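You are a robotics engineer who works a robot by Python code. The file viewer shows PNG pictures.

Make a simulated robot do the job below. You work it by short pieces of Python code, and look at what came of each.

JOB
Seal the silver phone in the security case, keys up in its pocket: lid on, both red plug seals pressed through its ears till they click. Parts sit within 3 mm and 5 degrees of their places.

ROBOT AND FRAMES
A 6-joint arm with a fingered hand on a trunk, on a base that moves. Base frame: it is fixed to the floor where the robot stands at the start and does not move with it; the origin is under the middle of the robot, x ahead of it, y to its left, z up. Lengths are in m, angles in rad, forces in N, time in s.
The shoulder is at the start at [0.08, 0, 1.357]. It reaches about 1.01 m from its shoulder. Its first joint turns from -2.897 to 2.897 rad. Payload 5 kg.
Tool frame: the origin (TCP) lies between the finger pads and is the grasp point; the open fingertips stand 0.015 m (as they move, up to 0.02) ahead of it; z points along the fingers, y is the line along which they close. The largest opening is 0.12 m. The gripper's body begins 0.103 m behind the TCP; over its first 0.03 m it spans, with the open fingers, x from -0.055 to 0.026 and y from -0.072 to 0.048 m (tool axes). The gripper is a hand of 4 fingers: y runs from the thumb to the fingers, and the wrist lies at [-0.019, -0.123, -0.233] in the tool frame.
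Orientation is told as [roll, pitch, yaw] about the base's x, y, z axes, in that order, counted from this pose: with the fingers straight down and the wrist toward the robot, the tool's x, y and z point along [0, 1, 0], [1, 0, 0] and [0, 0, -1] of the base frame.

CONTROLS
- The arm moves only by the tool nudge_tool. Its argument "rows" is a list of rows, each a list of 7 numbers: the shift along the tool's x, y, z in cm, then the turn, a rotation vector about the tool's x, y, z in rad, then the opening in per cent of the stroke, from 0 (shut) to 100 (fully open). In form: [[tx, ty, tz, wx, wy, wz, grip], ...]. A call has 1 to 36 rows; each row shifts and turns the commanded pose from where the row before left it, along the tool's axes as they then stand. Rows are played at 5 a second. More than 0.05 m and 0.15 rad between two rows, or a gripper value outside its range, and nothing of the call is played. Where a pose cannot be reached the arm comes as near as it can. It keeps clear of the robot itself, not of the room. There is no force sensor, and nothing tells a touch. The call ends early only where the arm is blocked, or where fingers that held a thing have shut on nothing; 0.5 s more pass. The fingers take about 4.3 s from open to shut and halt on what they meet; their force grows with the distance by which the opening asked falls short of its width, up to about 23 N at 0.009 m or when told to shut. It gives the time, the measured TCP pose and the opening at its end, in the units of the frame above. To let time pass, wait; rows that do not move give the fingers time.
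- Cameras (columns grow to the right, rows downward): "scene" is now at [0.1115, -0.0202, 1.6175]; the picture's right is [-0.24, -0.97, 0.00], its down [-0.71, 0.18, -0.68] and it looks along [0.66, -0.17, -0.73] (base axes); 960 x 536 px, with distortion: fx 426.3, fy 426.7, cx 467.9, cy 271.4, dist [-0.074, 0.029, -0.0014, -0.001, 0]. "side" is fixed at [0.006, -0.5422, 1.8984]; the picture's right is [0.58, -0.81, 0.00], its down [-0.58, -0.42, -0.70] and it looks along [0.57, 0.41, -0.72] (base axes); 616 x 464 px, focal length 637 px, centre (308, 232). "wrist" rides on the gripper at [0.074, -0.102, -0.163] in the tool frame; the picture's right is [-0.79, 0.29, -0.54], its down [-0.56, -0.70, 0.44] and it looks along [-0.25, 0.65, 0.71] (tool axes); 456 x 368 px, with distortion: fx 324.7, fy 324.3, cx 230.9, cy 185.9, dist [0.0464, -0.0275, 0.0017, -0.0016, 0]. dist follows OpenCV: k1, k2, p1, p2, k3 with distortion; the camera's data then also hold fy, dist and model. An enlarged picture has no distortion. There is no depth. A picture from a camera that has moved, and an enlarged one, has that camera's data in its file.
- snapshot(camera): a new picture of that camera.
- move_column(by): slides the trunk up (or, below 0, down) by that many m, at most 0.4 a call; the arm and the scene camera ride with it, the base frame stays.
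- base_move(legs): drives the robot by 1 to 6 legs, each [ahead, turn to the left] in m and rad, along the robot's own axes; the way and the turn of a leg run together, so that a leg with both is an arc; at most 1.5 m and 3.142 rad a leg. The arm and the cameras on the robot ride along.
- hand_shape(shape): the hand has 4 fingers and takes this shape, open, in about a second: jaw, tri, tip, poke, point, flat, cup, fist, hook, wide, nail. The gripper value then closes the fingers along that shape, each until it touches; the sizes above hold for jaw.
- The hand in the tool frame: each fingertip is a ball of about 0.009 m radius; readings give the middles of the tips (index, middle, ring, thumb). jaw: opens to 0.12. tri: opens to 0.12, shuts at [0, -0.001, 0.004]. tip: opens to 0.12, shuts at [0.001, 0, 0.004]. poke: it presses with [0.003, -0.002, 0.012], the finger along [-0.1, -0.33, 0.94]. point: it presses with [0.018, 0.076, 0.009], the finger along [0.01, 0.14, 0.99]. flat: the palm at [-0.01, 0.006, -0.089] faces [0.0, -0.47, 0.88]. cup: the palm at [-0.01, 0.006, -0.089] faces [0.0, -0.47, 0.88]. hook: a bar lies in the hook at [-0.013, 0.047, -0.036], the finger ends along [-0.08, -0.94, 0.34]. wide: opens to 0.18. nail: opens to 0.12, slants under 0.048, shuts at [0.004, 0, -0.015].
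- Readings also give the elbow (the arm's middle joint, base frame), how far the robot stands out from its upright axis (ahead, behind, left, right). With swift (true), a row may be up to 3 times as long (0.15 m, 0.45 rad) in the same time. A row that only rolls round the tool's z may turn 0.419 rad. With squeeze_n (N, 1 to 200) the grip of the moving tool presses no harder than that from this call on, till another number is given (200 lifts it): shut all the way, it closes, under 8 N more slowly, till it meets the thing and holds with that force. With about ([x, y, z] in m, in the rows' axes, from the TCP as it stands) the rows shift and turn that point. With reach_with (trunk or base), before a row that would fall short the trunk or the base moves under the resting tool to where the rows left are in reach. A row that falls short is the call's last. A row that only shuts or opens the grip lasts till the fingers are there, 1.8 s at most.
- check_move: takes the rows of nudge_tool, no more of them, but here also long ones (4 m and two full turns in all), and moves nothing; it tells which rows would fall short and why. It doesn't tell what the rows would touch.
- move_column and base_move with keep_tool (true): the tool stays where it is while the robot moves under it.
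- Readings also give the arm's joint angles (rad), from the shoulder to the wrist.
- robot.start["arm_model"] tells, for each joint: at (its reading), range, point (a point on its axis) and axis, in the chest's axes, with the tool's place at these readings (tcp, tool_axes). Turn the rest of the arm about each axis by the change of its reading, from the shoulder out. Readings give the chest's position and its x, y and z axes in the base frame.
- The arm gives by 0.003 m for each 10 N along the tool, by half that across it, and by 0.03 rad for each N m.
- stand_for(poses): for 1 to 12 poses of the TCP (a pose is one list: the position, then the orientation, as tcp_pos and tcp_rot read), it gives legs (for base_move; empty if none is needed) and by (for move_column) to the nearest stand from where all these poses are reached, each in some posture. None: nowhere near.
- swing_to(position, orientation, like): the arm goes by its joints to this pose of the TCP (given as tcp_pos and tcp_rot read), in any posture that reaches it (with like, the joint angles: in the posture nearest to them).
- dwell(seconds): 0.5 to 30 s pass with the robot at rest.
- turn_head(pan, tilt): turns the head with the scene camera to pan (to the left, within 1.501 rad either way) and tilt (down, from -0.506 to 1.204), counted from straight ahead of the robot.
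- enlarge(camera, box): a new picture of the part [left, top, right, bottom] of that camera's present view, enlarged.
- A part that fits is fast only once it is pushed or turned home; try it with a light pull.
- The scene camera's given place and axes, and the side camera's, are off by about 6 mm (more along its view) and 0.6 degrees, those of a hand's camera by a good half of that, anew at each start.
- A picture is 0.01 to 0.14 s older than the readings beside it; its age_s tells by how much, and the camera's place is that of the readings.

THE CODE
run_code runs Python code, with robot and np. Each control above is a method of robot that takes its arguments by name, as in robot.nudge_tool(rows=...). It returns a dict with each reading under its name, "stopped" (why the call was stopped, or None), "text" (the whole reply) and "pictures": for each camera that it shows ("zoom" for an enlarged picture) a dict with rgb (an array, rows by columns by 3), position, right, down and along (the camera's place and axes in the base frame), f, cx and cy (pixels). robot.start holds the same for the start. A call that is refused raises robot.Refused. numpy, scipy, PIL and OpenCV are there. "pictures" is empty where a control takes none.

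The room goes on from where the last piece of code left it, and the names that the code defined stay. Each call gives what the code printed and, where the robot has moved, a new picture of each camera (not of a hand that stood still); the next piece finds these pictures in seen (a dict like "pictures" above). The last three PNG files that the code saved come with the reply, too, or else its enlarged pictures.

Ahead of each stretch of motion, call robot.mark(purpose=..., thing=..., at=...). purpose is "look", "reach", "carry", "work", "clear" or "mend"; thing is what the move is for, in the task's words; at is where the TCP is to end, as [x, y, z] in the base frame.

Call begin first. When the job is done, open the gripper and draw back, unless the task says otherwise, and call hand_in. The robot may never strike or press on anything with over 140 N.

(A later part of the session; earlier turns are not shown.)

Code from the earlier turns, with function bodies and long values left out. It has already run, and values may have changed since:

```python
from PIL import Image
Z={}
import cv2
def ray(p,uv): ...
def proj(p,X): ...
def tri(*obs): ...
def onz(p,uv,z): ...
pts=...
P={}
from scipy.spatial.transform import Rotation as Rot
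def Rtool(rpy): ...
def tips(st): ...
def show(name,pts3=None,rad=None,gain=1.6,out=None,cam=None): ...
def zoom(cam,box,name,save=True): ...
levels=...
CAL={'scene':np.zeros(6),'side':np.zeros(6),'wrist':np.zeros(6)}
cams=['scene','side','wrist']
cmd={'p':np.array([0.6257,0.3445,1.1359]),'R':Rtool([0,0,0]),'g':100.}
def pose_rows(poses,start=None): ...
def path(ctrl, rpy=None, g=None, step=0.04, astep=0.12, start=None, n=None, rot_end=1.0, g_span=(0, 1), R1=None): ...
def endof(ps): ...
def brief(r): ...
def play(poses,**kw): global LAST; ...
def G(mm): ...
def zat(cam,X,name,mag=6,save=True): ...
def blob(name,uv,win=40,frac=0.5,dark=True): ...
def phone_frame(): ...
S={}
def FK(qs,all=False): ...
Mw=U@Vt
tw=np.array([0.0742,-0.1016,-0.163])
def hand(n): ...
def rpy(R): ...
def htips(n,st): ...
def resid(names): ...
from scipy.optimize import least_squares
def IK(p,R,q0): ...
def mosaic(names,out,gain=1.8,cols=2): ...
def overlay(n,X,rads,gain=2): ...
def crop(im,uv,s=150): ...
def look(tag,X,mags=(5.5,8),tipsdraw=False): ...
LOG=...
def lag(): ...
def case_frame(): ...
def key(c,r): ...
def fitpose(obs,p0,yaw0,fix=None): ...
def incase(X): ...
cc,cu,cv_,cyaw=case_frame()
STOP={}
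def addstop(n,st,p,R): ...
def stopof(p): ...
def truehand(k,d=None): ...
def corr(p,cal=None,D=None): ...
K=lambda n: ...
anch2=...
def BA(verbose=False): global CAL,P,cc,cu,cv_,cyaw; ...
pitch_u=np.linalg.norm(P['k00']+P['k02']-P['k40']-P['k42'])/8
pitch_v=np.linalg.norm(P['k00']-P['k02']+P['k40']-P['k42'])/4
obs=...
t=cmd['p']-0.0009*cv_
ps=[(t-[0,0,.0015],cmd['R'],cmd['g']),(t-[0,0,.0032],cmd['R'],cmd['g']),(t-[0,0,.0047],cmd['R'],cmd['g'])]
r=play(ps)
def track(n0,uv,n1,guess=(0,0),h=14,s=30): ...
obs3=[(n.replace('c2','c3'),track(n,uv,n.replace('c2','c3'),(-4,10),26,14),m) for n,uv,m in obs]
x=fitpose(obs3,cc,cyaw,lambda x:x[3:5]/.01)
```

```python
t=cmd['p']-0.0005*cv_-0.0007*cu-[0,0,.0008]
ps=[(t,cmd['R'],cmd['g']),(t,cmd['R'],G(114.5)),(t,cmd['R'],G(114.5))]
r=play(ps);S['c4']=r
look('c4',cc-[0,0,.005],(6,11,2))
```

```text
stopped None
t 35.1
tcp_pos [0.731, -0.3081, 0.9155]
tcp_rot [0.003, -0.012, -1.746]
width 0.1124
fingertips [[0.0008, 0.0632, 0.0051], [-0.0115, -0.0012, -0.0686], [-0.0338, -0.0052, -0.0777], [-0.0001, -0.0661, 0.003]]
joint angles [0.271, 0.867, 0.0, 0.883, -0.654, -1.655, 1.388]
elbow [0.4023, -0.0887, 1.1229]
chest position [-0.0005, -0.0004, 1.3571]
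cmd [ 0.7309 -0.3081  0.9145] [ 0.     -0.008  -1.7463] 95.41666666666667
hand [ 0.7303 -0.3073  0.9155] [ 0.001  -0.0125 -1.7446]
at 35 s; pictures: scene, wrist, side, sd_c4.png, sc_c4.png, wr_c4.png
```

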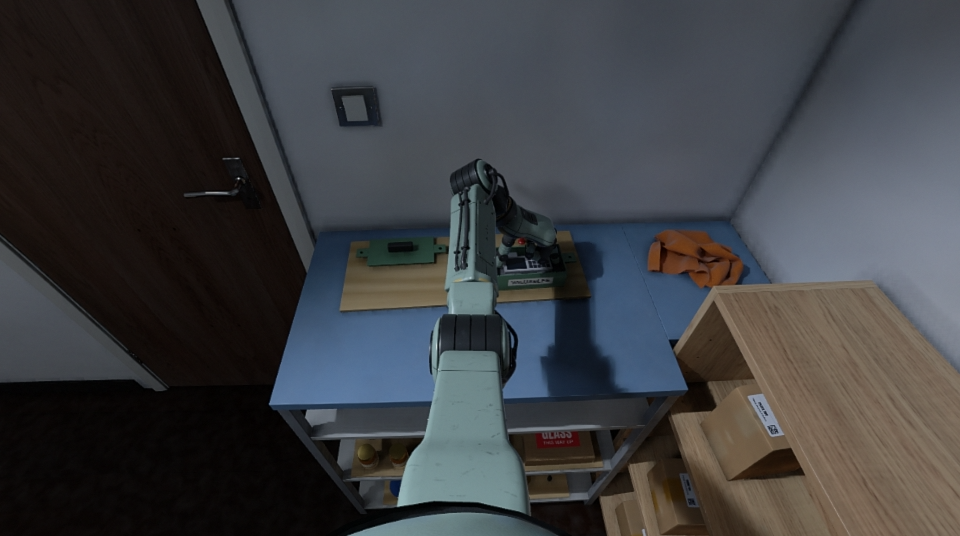

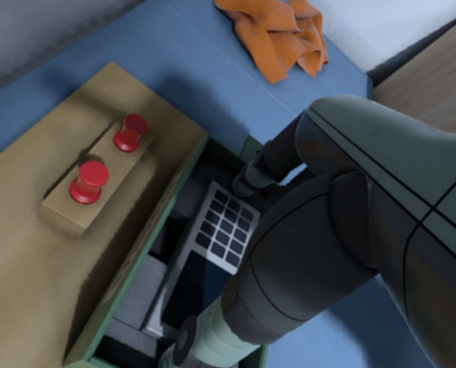

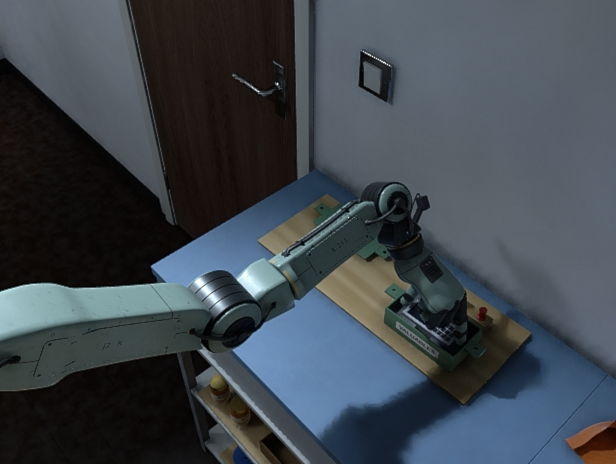

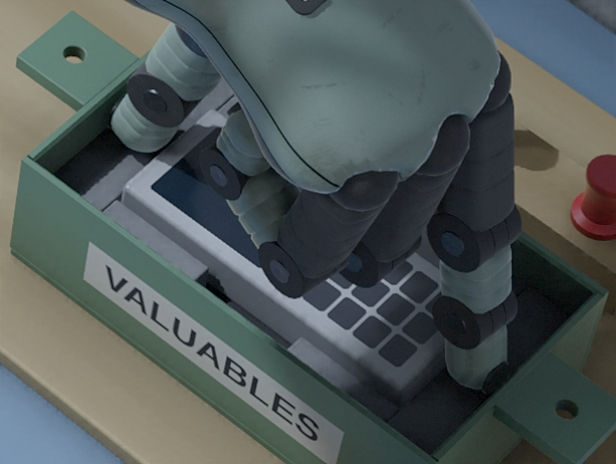

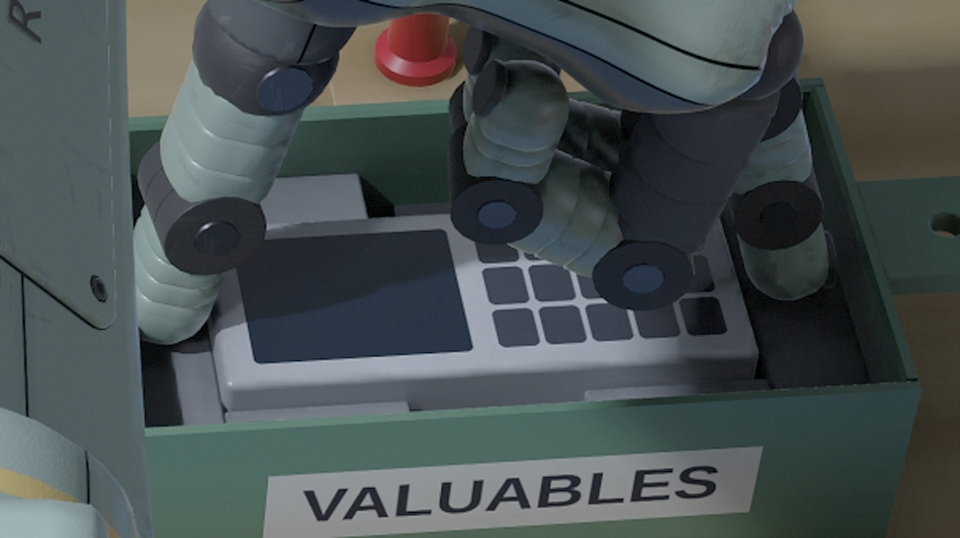

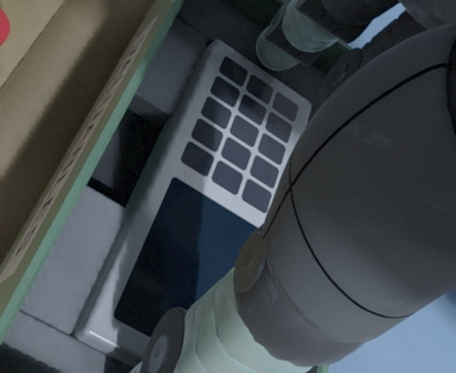

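```python
obs=[('sc_c4',(515.5,328),key(0,2)),('sc_c4',(563,325),key(1,2)),('sc_c4',(703,315.5),key(4,2)),('sc_c4',(505.5,285.5),key(0,1)),
('sd_c4',(397.5,351.5),key(4,2)),('sd_c4',(371.5,332.5),key(3,2)),('sd_c4',(346,314),key(2,2)),('sd_c4',(394,310),key(3,1)),('sd_c4',(417,288),key(3,0))]
x=fitpose(obs,cc,cyaw);print(incase(x[:3]),x[3:5],x[5]-cyaw)
lc=(P['lid_holeL']+P['lid_holeR'])/2;lu=P['lid_holeL']-P['lid_holeR'];print(np.linalg.norm(lu));lu[2]=0;lu/=np.linalg.norm(lu);lv=np.cross(lu,[0,0,1]);lyaw=np.arctan2(lv[1],lv[0]);print(lc,lyaw)
def inlid(X): d=X-lc;return np.round(np.array([d@lv,d@lu,d[2]])*1e3,1)
for k in P:
    if k[:2] in('li','h_'): print(k,inlid(P[k]))
print('lip',inlid(tri((corr(Z['sc_ph']),(355,88)),(corr(Z['sd_ph']),(386,81)))[0]))
def boxlines(im,q,c,R,half,col=(255,255,0)):
    import itertools
    V=[np.array(s) for s in itertools.product([-1,1],repeat=3)]
    for a in V:
        for b in V:
            if np.abs(a-b).sum()==2 and tuple(a)<tuple(b):
                uv=proj(q,np.array([c+R@(a*half),c+R@(b*half)]))
                cv2.line(im,tuple(int(x*16) for x in uv[0]),tuple(int(x*16) for x in uv[1]),col,1,cv2.LINE_AA,4)
def bright(n,gain=2): return np.clip(255*(Z[n]['rgb']/255.)**(1/gain),0,255).astype(np.uint8).copy()
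for n in ['sc_handle','sd_handle','wr_handle']:
    im=bright(n,2.3);boxlines(im,corr(Z[n]),lc+[0,0,.011],Rot.from_euler('z',lyaw).as_matrix(),np.array([.007,.030,.011]));Image.fromarray(im).save(n+'.png')
```

```text
res [ 0.7 -0.3 -0.  -0.1 -0.1  1.  -0.   0.8 -0.5 -0.7 -0.  -0.4  0.1 -0.4  0.6 -0.2  0.5 -0.4]
[ -0.3   0.7 -10.8] [0.0092 0.011 ] 0.009610374187615456
0.19205443563310734
[ 0.8745 -0.0352  0.8779] -0.17824019290407647
lid_holeL [ 0. 96.  0.]
lid_holeR [  0. -96.  -0.]
lid_FL [-44.4  79.4  -0.3]
lid_FR [-44.8 -79.8  -0.4]
lid_BL [44.7 79.4 -0.2]
lid_BR [ 44.5 -79.9  -0.3]
h_BL [ 6.3 28.8 22. ]
h_BR [  6.1 -29.8  22.5]
lip [-41.8  75.   -9.8]
at 35 s; pictures: sc_handle.png, sd_handle.png, wr_handle.png
```

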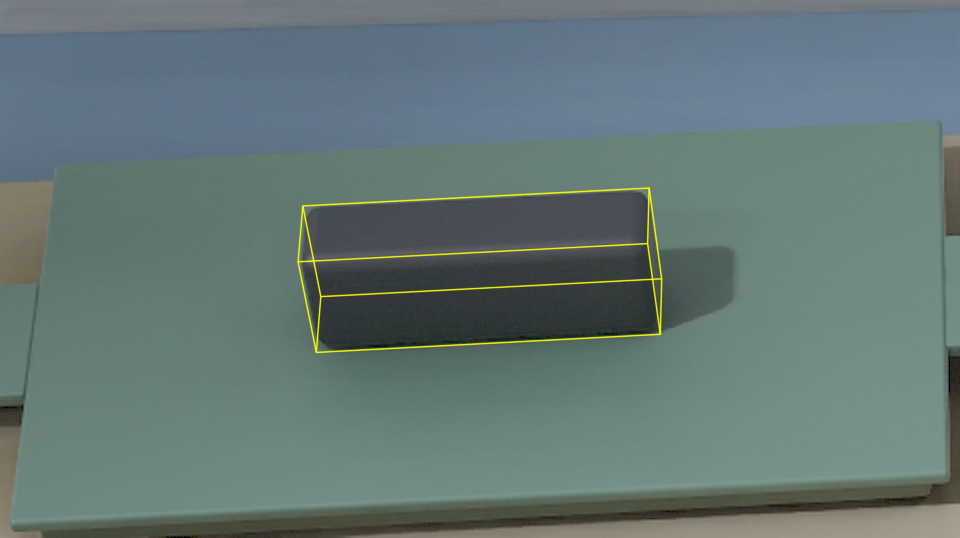

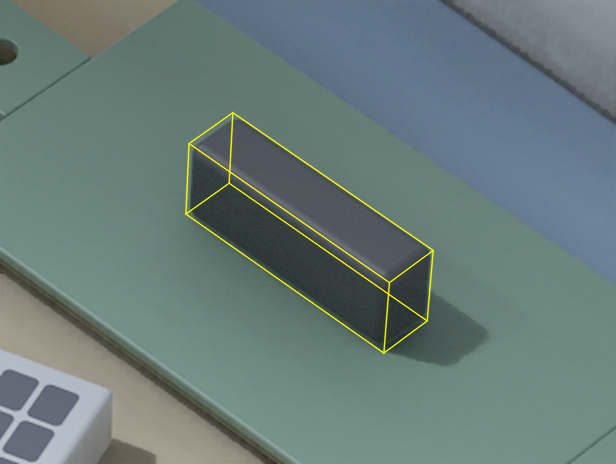

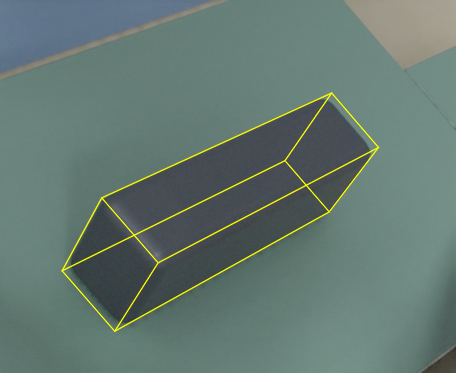

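```python
up=cmd['p']+[0,0,.028]
robot.mark(purpose='clear',thing='silver phone',at=[float(a) for a in up])
ps0=[(cmd['p']+[0,0,d],cmd['R'],cmd['g']) for d in (.004,.013,.028)]
t=np.array([lc[0],lc[1],0.8955])
ps=path([up+[0,0,.05],t+[0,0,.13],t],rpy=[0,0,lyaw+.004],g=G(32),start=endof(ps0),astep=.145,rot_end=.85,g_span=(0,.85))
print(len(ps),robot.check_move(rows=pose_rows(ps0+ps))['text'])
for p,R,g in ps[-7:]: print(p,rpy(R),g*1.2)
r=play(ps0)
robot.mark(purpose='reach',thing='lid',at=[float(a) for a in t])
r=play(ps);S['l1']=r
look('l1',lc+[0,0,.01],(4.5,7,1.5))
```

```text
18 every row is in reach
fingertips at the last pose, as now bent (base frame): [[0.937, -0.045, 0.891], [0.87, -0.046, 0.965], [0.864, -0.067, 0.974], [0.809, -0.023, 0.893]]
[ 0.845  -0.0913  0.9712] [-0.0009 -0.0011 -0.4311] 49.794117647058826
[ 0.855  -0.0723  0.9613] [-0.0005 -0.0006 -0.3116] 44.40196078431374
[ 0.8633 -0.0565  0.9487] [-0.0001 -0.0001 -0.2013] 39.009803921568626
[ 0.8693 -0.0452  0.934 ] [ 0.      0.     -0.1742] 33.61764705882353
[ 0.8727 -0.0386  0.9189] [ 0.      0.     -0.1742] 32.00000000000001
[ 0.8742 -0.0358  0.9056] [ 0.      0.     -0.1742] 32.00000000000001
[ 0.8745 -0.0352  0.8955] [ 0.      0.     -0.1742] 32.00000000000001
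stopped None
t 36.2
tcp_pos [0.732, -0.3089, 0.9418]
tcp_rot [0.003, -0.012, -1.746]
width 0.1084
fingertips [[-0.0003, 0.0658, 0.004], [-0.0117, -0.0045, -0.0561], [-0.0335, -0.0079, -0.0674], [-0.0002, -0.0672, 0.0033]]
joint angles [0.272, 0.881, 0.0, 0.934, -0.66, -1.703, 1.347]
elbow [0.4072, -0.0913, 1.1293]
chest position [-0.0005, -0.0004, 1.357]
cmd [ 0.7309 -0.3081  0.9425] [ 0.     -0.008  -1.7463] 95.41666666666667
stopped None
t 40.6
tcp_pos [0.874, -0.0338, 0.8946]
tcp_rot [0.004, 0.003, -0.174]
width 0.0316
fingertips [[0.001, 0.023, 0.0056], [-0.0108, -0.0046, -0.0546], [-0.0331, -0.0078, -0.0648], [-0.0002, -0.0257, 0.003]]
joint angles [0.051, 0.843, 0.0, 0.88, -0.08, -1.082, 0.138]
elbow [0.4117, -0.0186, 1.1176]
chest position [-0.0002, -0.0004, 1.357]
cmd [ 0.8745 -0.0352  0.8955] [ 0.      0.     -0.1742] 26.66666666666667
hand [ 0.8744 -0.0356  0.8955] [ 0.0023  0.0012 -0.1729]
at 41 s; pictures: scene, wrist, side, sd_l1.png, sc_l1.png, wr_l1.png
```

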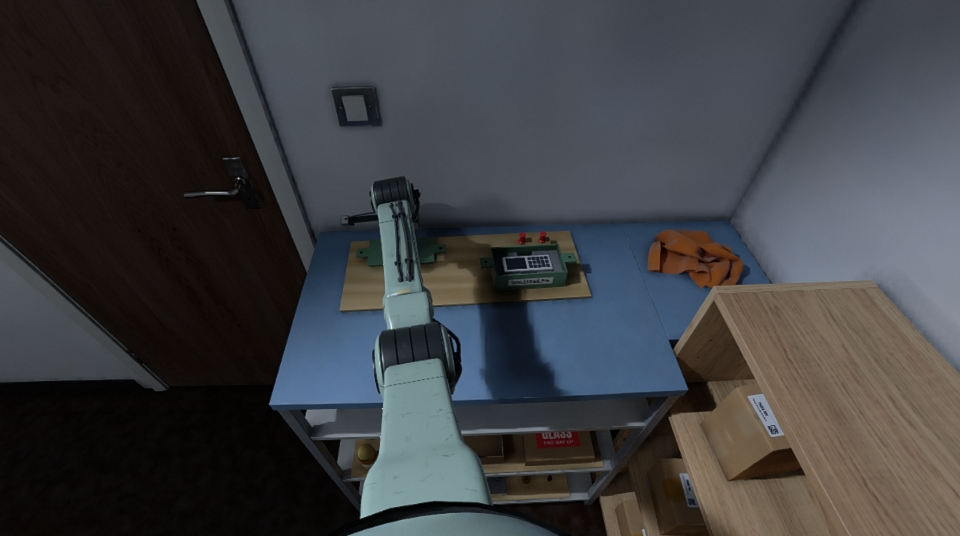

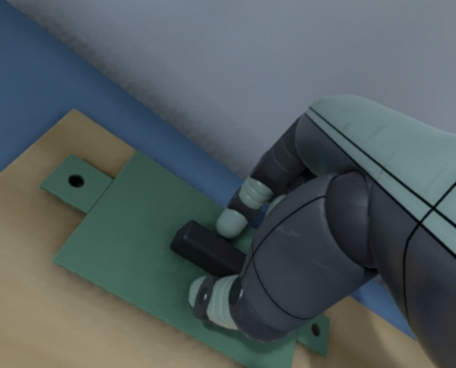

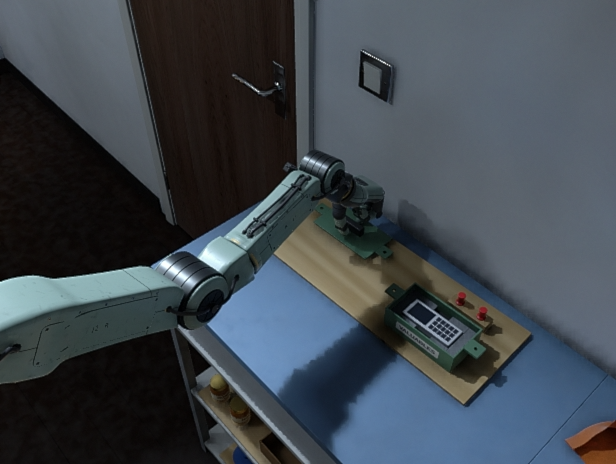

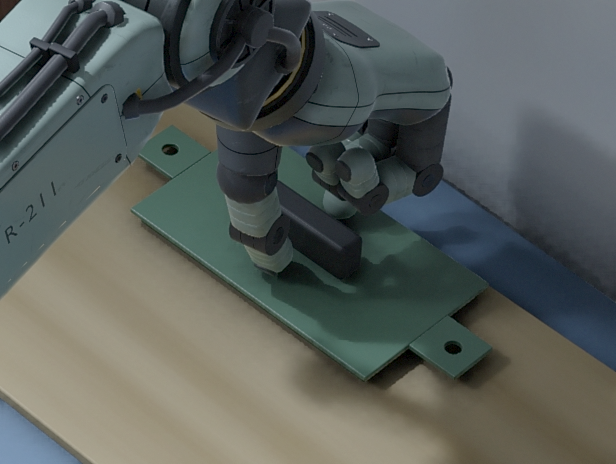

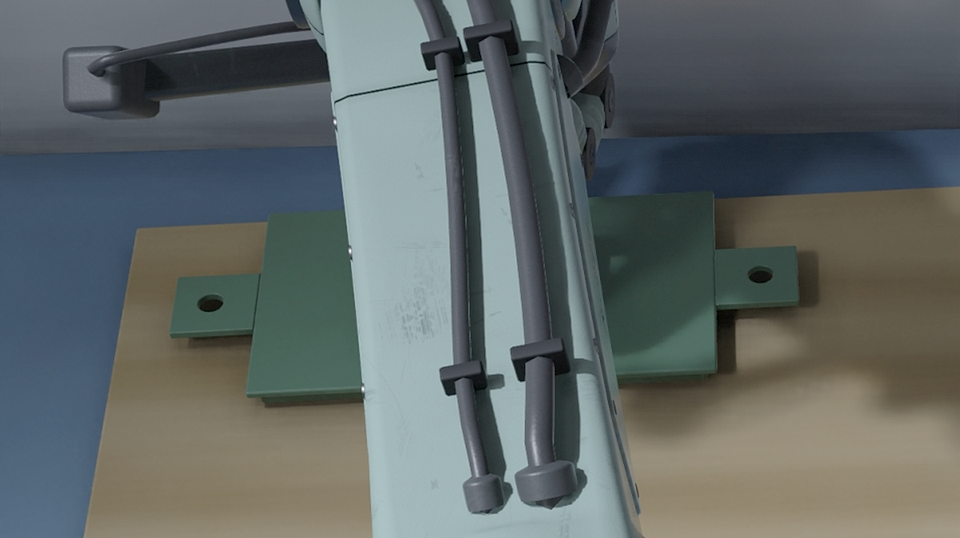

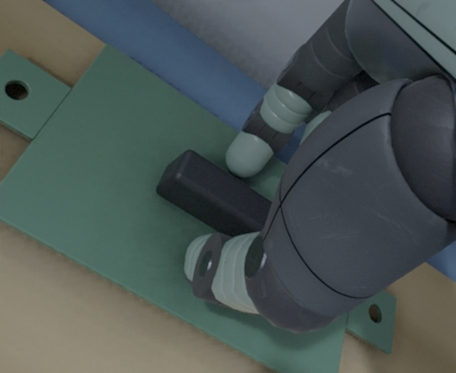

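```python
addstop('wr_l1',S['l1'],cmd['p'].copy(),cmd['R'].copy())
zat('wrist',P['lid_holeL'],'wr_l1L',6,False);zat('wrist',P['lid_holeR'],'wr_l1R',6,False)
T=htips('wr_l1',S['l1']);zat('wrist',(T[0]+T[3])/2,'wr_l1T',3,False)
zat('scene',cc,'sc_case3',8,False);show('sc_case3',np.array([P[k] for k in P if k[:4] in('case','lab_')]))
r=play([(cmd['p'],cmd['R'],0)],squeeze_n=15);S['l2']=r
zat('wrist',P['lid_holeL'],'wr_l2L',6,False);zat('wrist',P['lid_holeR'],'wr_l2R',6,False);zat('wrist',(T[0]+T[3])/2,'wr_l2T',3,False)
mosaic(['wr_l1L','wr_l1R','wr_l1T','wr_l2L','wr_l2R','wr_l2T'],'m1',cols=3)
zat('side',lc+[0,0,.01],'sd_l2',4.5)
```

```text
stopped None
t 42.3
tcp_pos [0.8739, -0.034, 0.8943]
tcp_rot [0.004, 0.001, -0.174]
width 0.0122
fingertips [[0.0011, 0.0124, 0.0049], [-0.0114, -0.0047, -0.063], [-0.0332, -0.0087, -0.0717], [0.0002, -0.0162, 0.0023]]
joint angles [0.051, 0.841, 0.0, 0.881, -0.082, -1.082, 0.14]
elbow [0.4117, -0.0186, 1.1176]
chest position [-0.0002, -0.0004, 1.357]
cmd [ 0.8745 -0.0352  0.8955] [ 0.      0.     -0.1742] 0
at 42 s; pictures: scene, wrist, side, sc_case3.png, m1.png, sd_l2.png
```

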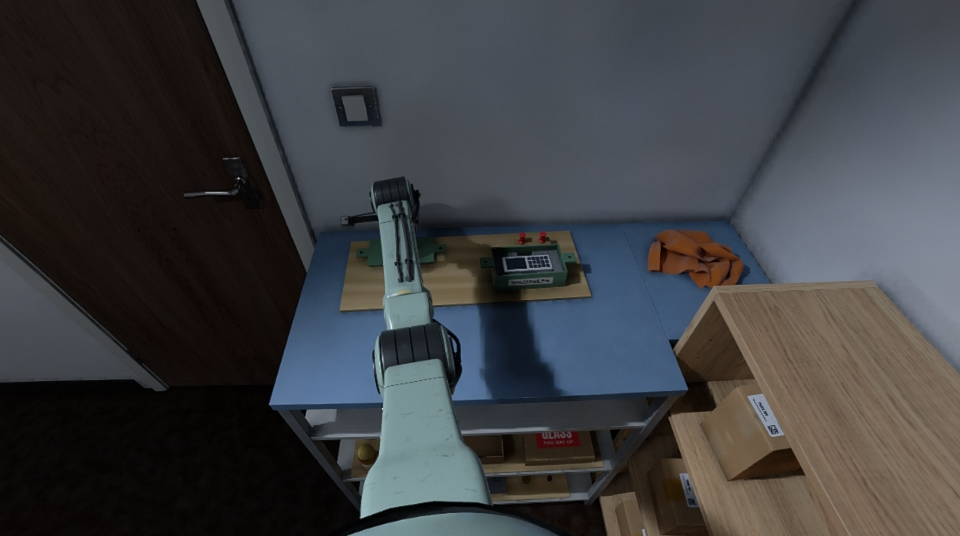

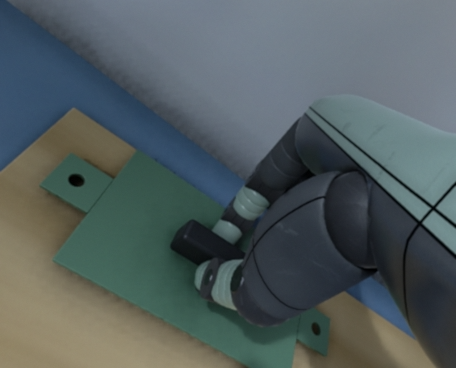

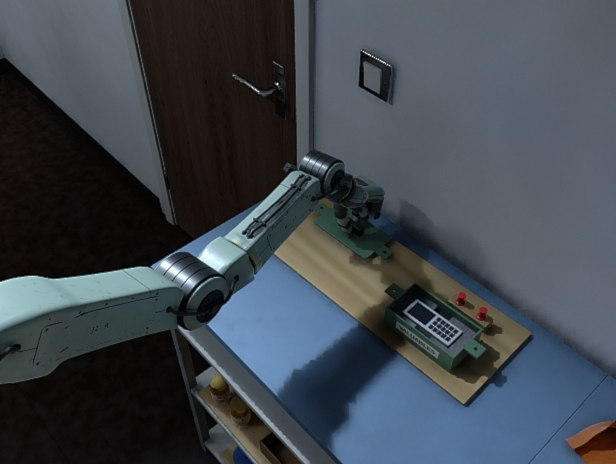

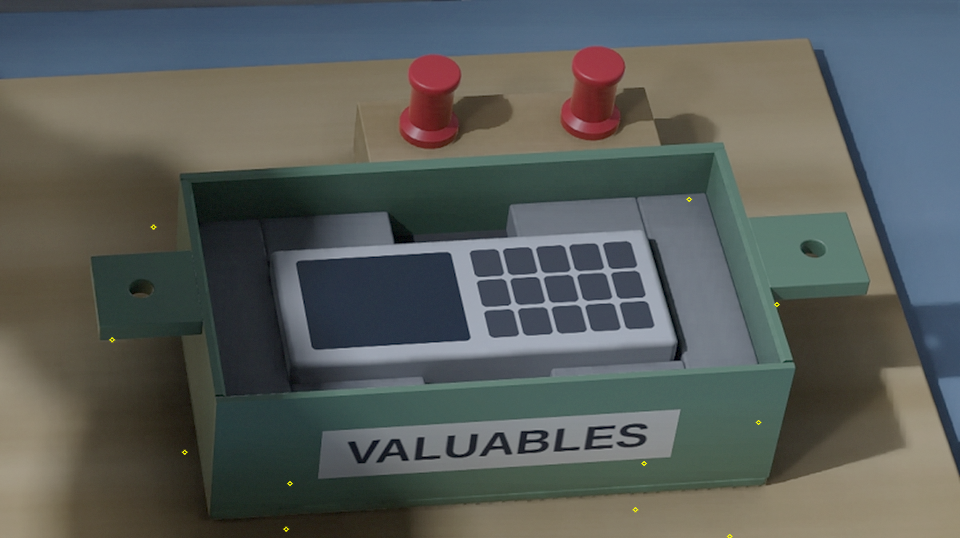

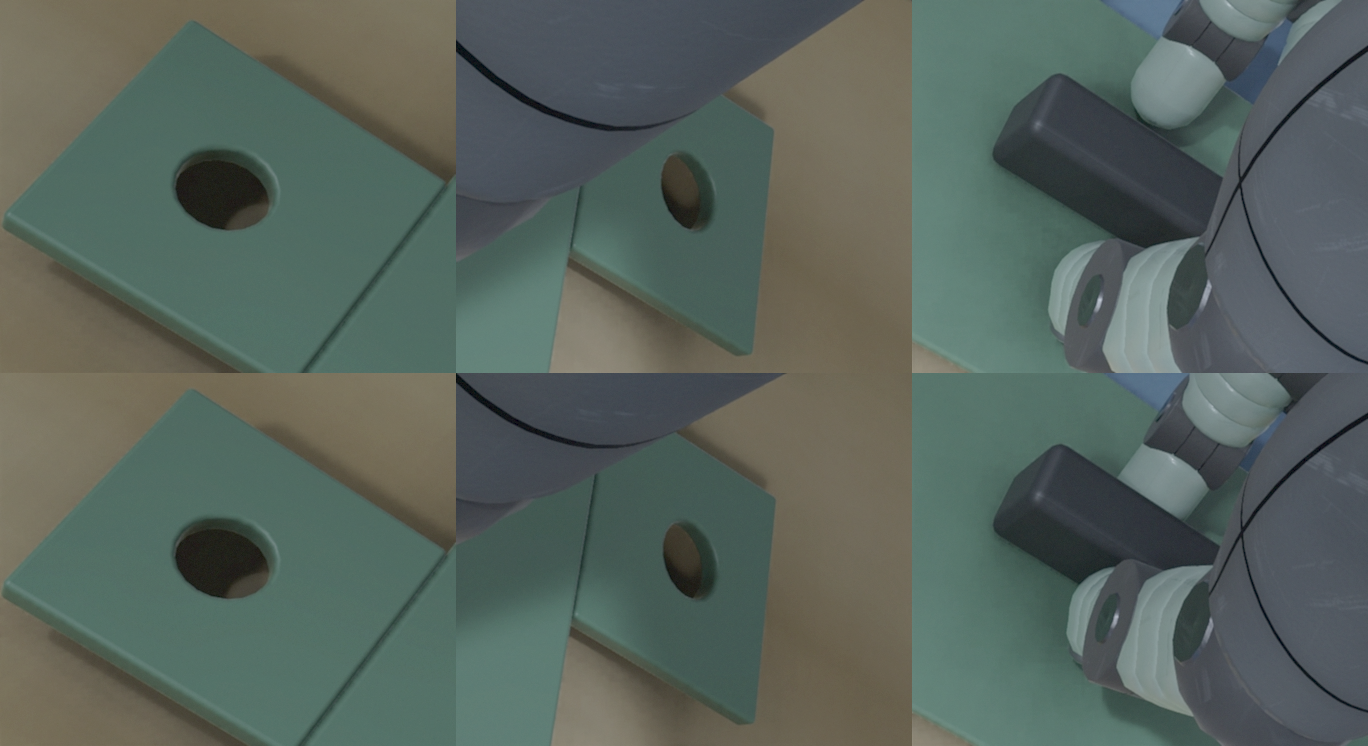

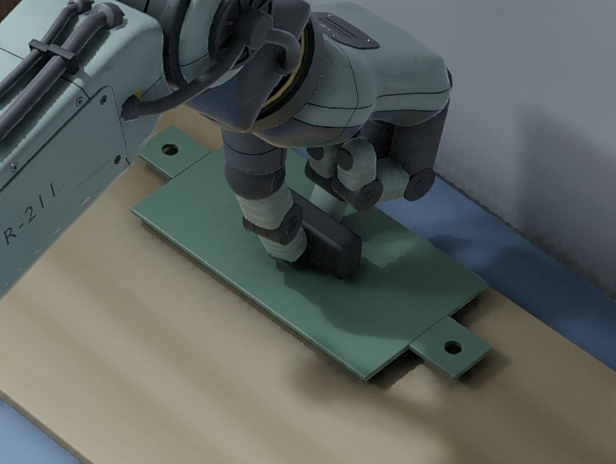

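```python
t=np.array([cc[0]+.0003,cc[1]+.0005,0.955])
robot.mark(purpose='carry',thing='lid',at=[float(cc[0]),float(cc[1]),0.9385])
ps=path([cmd['p']+[0,0,.125],t+[0,0,.06],t],rpy=[0,0,-0.1742+cyaw-lyaw],step=.032)
for p,R,g in ps: print(p)
r=play(ps);S['l3']=r
look('l3',cc+[0,0,.01],(4.5,7,1));addstop('wr_l3',r,cmd['p'].copy(),cmd['R'].copy())
```

```text
[ 0.8741 -0.0361  0.9071]
[ 0.872  -0.04    0.9227]
[ 0.8672 -0.0492  0.9398]
[ 0.8594 -0.0641  0.9559]
[ 0.8492 -0.0836  0.9695]
[ 0.8373 -0.1064  0.9801]
[ 0.8243 -0.1313  0.9878]
[ 0.8107 -0.1573  0.9929]
[ 0.7969 -0.1836  0.9956]
[ 0.7834 -0.2094  0.996 ]
[ 0.7706 -0.2341  0.9943]
[ 0.7587 -0.2568  0.9905]
[ 0.7482 -0.2768  0.9846]
[ 0.7398 -0.293   0.9765]
[ 0.7341 -0.3037  0.9659]
[ 0.7324 -0.307   0.955 ]
stopped None
t 46.1
tcp_pos [0.7316, -0.3056, 0.954]
tcp_rot [0.004, 0.001, -0.174]
width 0.0122
fingertips [[0.0011, 0.0124, 0.0049], [-0.0111, -0.0032, -0.0692], [-0.0335, -0.0053, -0.0775], [0.0002, -0.0162, 0.0023]]
joint angles [0.524, 0.688, 0.0, 1.353, 0.211, -1.429, -0.311]
elbow [0.3292, -0.1436, 1.0675]
chest position [-0.0001, -0.0006, 1.357]
cmd [ 0.7324 -0.307   0.955 ] [ 0.      0.     -0.1683] 0.0
hand [ 0.7317 -0.3048  0.953 ] [ 0.0038  0.0013 -0.1744]
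at 46 s; pictures: scene, wrist, side, sd_l3.png, sc_l3.png, wr_l3.png
```

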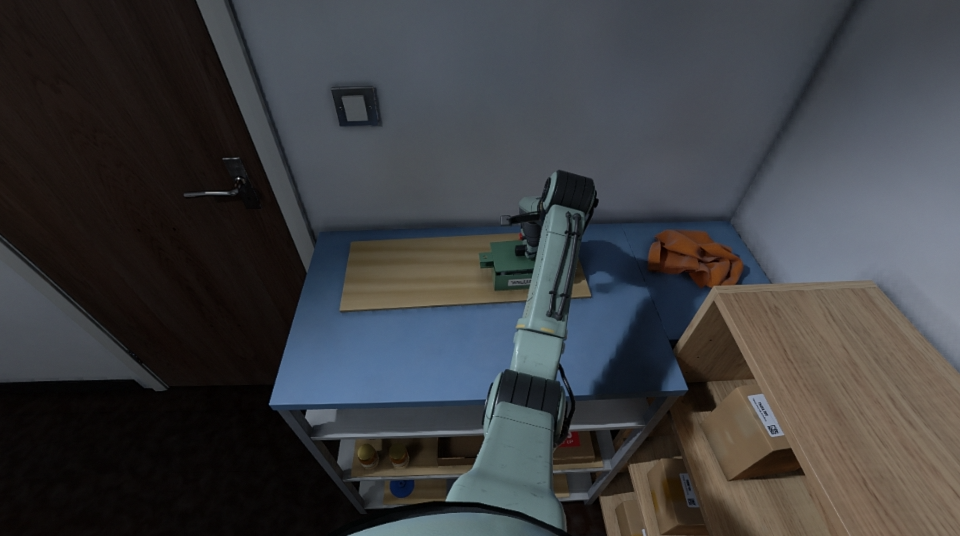

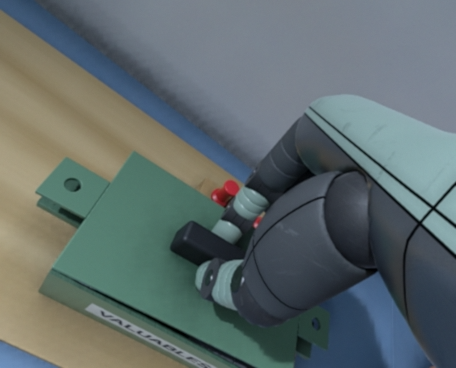

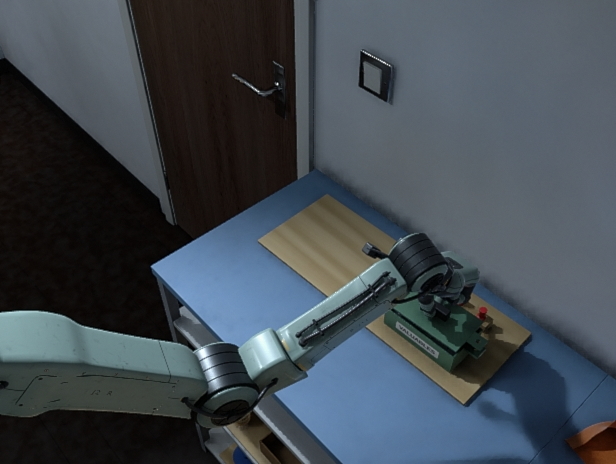

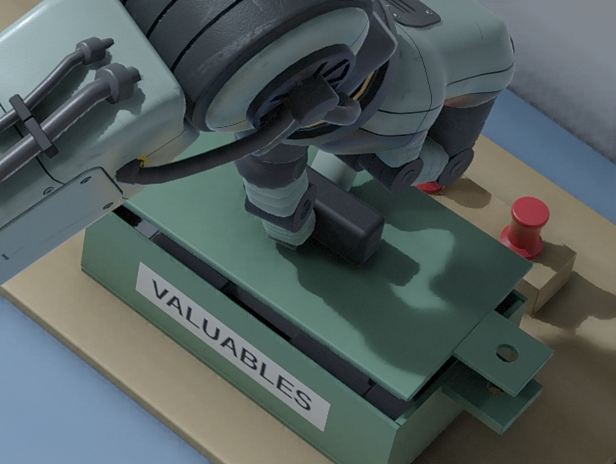

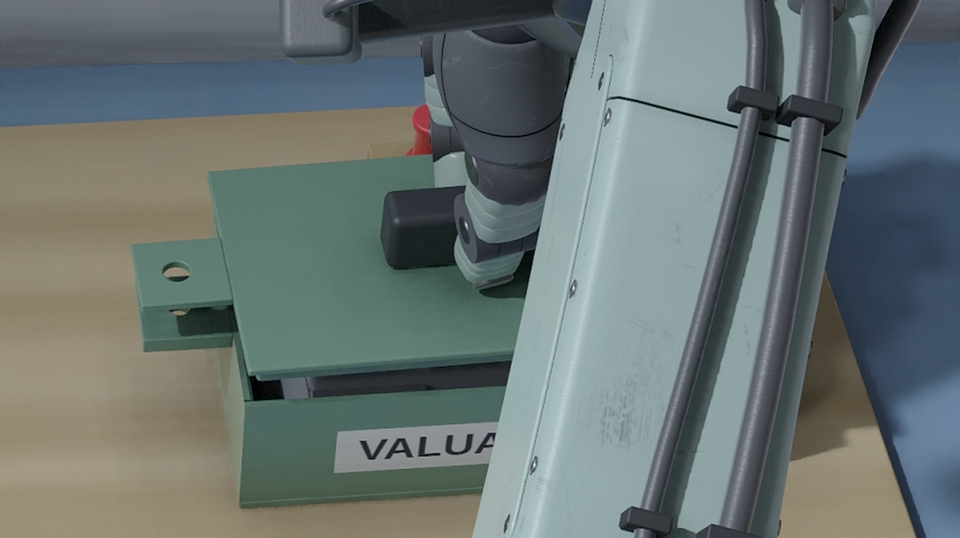

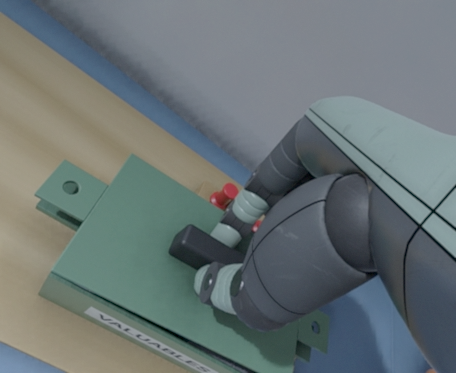

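```python
zoom('wrist',[25,145,145,242],'wr_l3a',False);zoom('wrist',[25,245,145,342],'wr_l3b',False);zoom('wrist',[250,285,350,366],'wr_l3c',False);zoom('wrist',[140,285,240,366],'wr_l3d',False)
mosaic(['wr_l3a','wr_l3b','wr_l3c','wr_l3d'],'m1',gain=2)
zat('side',P['case_holeR']+0.015*cu+[0,0,.005],'sd_l3r',8);show('sd_l3r',gain=2.2)
zat('scene',P['case_holeL']-0.015*cu+[0,0,.005],'sc_l3l',13);show('sc_l3l',gain=2)
```

```text
at 46 s; pictures: m1.png, sd_l3r.png, sc_l3l.png
```

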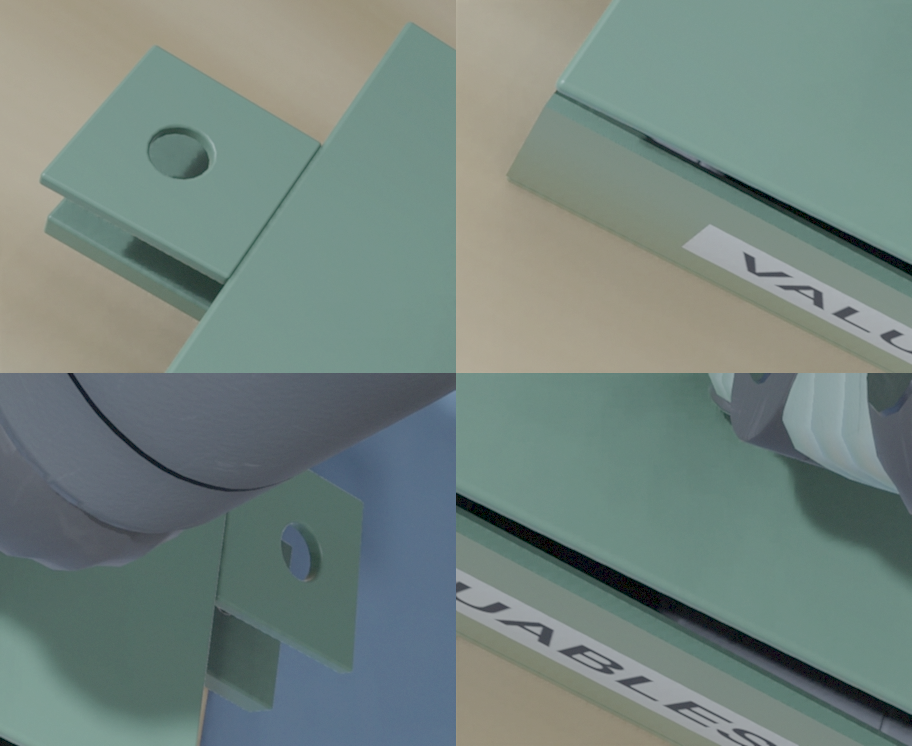

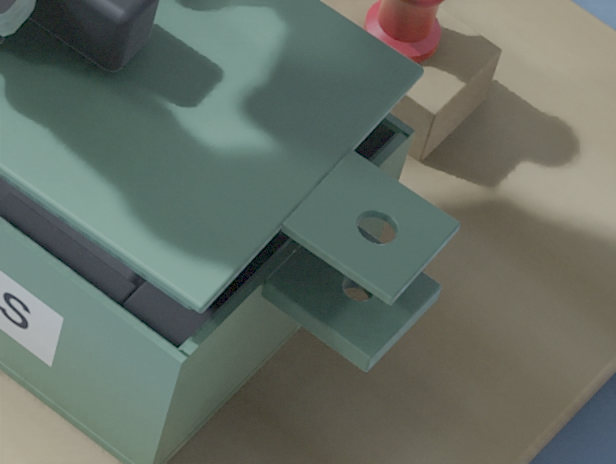

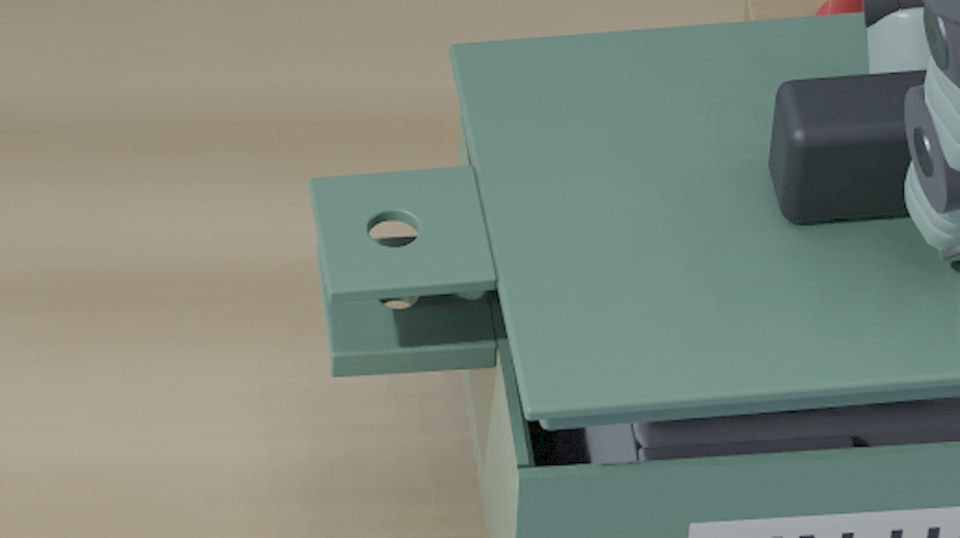

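```python
pts['lid_holeL']+=(('wr_l1L',(225,188.5)),);pts['lid_holeR']+=(('wr_l1R',(233,192)),)
pts['lab_TL']+=(('wr_l3b',(254,224)),);pts['lab_BL']+=(('wr_l3b',(226,246)),);pts['case_FLb']+=(('wr_l3b',(51,180)),)
anch2+=[('wr_l1T',(257,92),'wr_l1',0,.001)]
BA()
for k in ['lab_TL','lab_BL','case_FLb']: print(proj(corr(Z['wr_l3b']),P[k])[0]-pts[k][-1][1])
LM={'hL':np.array([0,.096,0]),'hR':np.array([0,-.096,0]),'FL':np.array([-.0446,.0796,-.0003]),'FR':np.array([-.0446,-.0796,-.0003]),'BL':np.array([.0446,.0796,-.0003]),'BR':np.array([.0446,-.0796,-.0003])}
obs=[('sc_l3l',(392.5,228),LM['hL']),('sc_l3l',(450,45),LM['BL']),('sc_l3l',(524,412),LM['FL']),('sd_l3r',(377.5,227),LM['hR']),('sd_l3r',(201,307),LM['FR']),('sd_l3r',(424,69),LM['BR']),
('wr_l3a',(182,152),LM['hL']),('wr_l3a',(411,22),LM['BL']),('wr_l3c',(302,179),LM['hR']),('wr_l3b',(102,86),LM['FL'])]
x=fitpose(obs,cc+[0,0,.02],cyaw);print(incase(x[:3]),x[3:5],x[5]-cyaw)
x=fitpose(obs[:6],cc+[0,0,.02],cyaw);print(incase(x[:3]),x[3:5],x[5]-cyaw)
```

```text
{'scene': array([-0.0061,  0.0066,  0.011 , -0.0086, -0.002 ,  0.0064]), 'side': array([ 0.0007,  0.0023,  0.007 ,  0.0016, -0.0048,  0.0015]), 'wrist': array([ 0.0043, -0.0004, -0.0014, -0.0001,  0.0015,  0.0015])} 58.90656683660728 464
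wr0 -cam [-0.4 -1.   0.2 -0.4 -0.6 -1.1] -read [0.2 0.9 0.5] -cmd [0.2 0.6 0.4]
wr_h1 -cam [-1.5  0.6  0.4  0.7  0.7 -0.2] -read [ 0.5  0.  -0.1] -cmd [-1.6 -0.6 -0.7]
wr_h2 -cam [-0.2 -0.4 -1.1  2.  -0.1  0.8] -read [-0.2  1.3 -0.1] -cmd [-0.2  0.5  0. ]
wr_g1 -cam [ 0.3 -0.   0.3  0.3  0.3  0.1] -read [-0.3  0.  -0.3] -cmd [-0.1  1.3 -0.8]
wr_c1 -cam [-0.3 -1.3  0.6 -0.8 -0.1 -1.1] -read [0.3 0.6 0.4] -cmd [-1.1 -1.3 -0.6]
wr_c2 -cam [-0.3 -0.7  0.1  0.3 -0.  -0.3] -read [ 0.3  0.7 -0.1] -cmd [-0.7  0.  -0.3]
wr_l1 -cam [ 0.1  0.5 -0.6  0.5  0.4 -0.1] -read [ 0.5 -1.2  0.3] -cmd [ 0.1  0.2 -0.6]
wr_l3 -cam [ 0.5 -0.6  0.6 -0.  -0.3 -0.1] -read [ 0.6  0.2 -0.4] -cmd [-0.3  1.6 -1.4]
[ 0.7316 -0.3072  0.9175] -0.17319277361813754 [ 0.8187 -0.3251  0.911 ] [ 0.8098 -0.3742  0.9108] [0.7321 0.1216 0.8683] 0.1920372450575424
[-0.1666 -0.0927]
[0.235  0.1475]
[ 0.0523 -0.1875]
res [ 1.1  0.7  1.  -0.9  3.2  0.4 -2.  -1.3 -1.3 -0.7 -1.2 -1.6  0.1  1.3 -0.4  0.3 -1.2  0.2  0.6 -2.2]
[ 0.3  1.6 18.7] [ 0.0027 -0.0051] 0.03307172905204139
res [-0.5  0.5 -0.  -0.3  0.5 -0.2 -0.6  0.   0.1 -0.1  0.6  0.2]
[ 1.8  1.7 17. ] [ 0.0032 -0.0041] 0.030355122432141557
at 46 s; pictures: none, as the robot has not moved
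```

```python
t=cmd['p']-0.0005*cv_-0.0016*cu
ps=path([t-[0,0,.002],t-[0,0,.0065]],rpy=[0,0.002,rpy(cmd['R'])[2]-0.033],n=3)
r=play(ps);S['l4']=r
zoom('wrist',[25,145,145,242],'wr_l4a',False);zoom('wrist',[25,245,145,342],'wr_l4b',False);zoom('wrist',[250,285,350,366],'wr_l4c',False);zoom('wrist',[140,285,240,366],'wr_l4d',False)
addstop('wr_l4a',r,cmd['p'].copy(),cmd['R'].copy());print(hand('wr_l4a')[0],rpy(hand('wr_l4a')[1]))
mosaic(['wr_l4a','wr_l4b','wr_l4c','wr_l4d'],'m1',gain=2)
zat('side',P['case_holeR']+0.015*cu+[0,0,.005],'sd_l4r',8);show('sd_l4r',gain=2.2)
zat('scene',P['case_holeL']-0.015*cu+[0,0,.005],'sc_l4l',13);show('sc_l4l',gain=2)
```

```text
stopped None
t 46.9
tcp_pos [0.7317, -0.3087, 0.9466]
tcp_rot [-0.003, 0.007, -0.197]
width 0.0114
fingertips [[0.0034, 0.0136, 0.0054], [-0.0111, -0.0032, -0.0692], [-0.0335, -0.0053, -0.0775], [0.0013, -0.0155, 0.0032]]
joint angles [0.522, 0.681, 0.0, 1.346, 0.19, -1.414, -0.295]
elbow [0.3284, -0.144, 1.0652]
chest position [0.0, -0.0005, 1.357]
cmd [ 0.7317 -0.3085  0.9485] [ 0.      0.002  -0.2013] 0.0
[ 0.7312 -0.3078  0.9455] [-0.0049  0.0029 -0.1969]
at 47 s; pictures: scene, wrist, side, m1.png, sd_l4r.png, sc_l4l.png
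```

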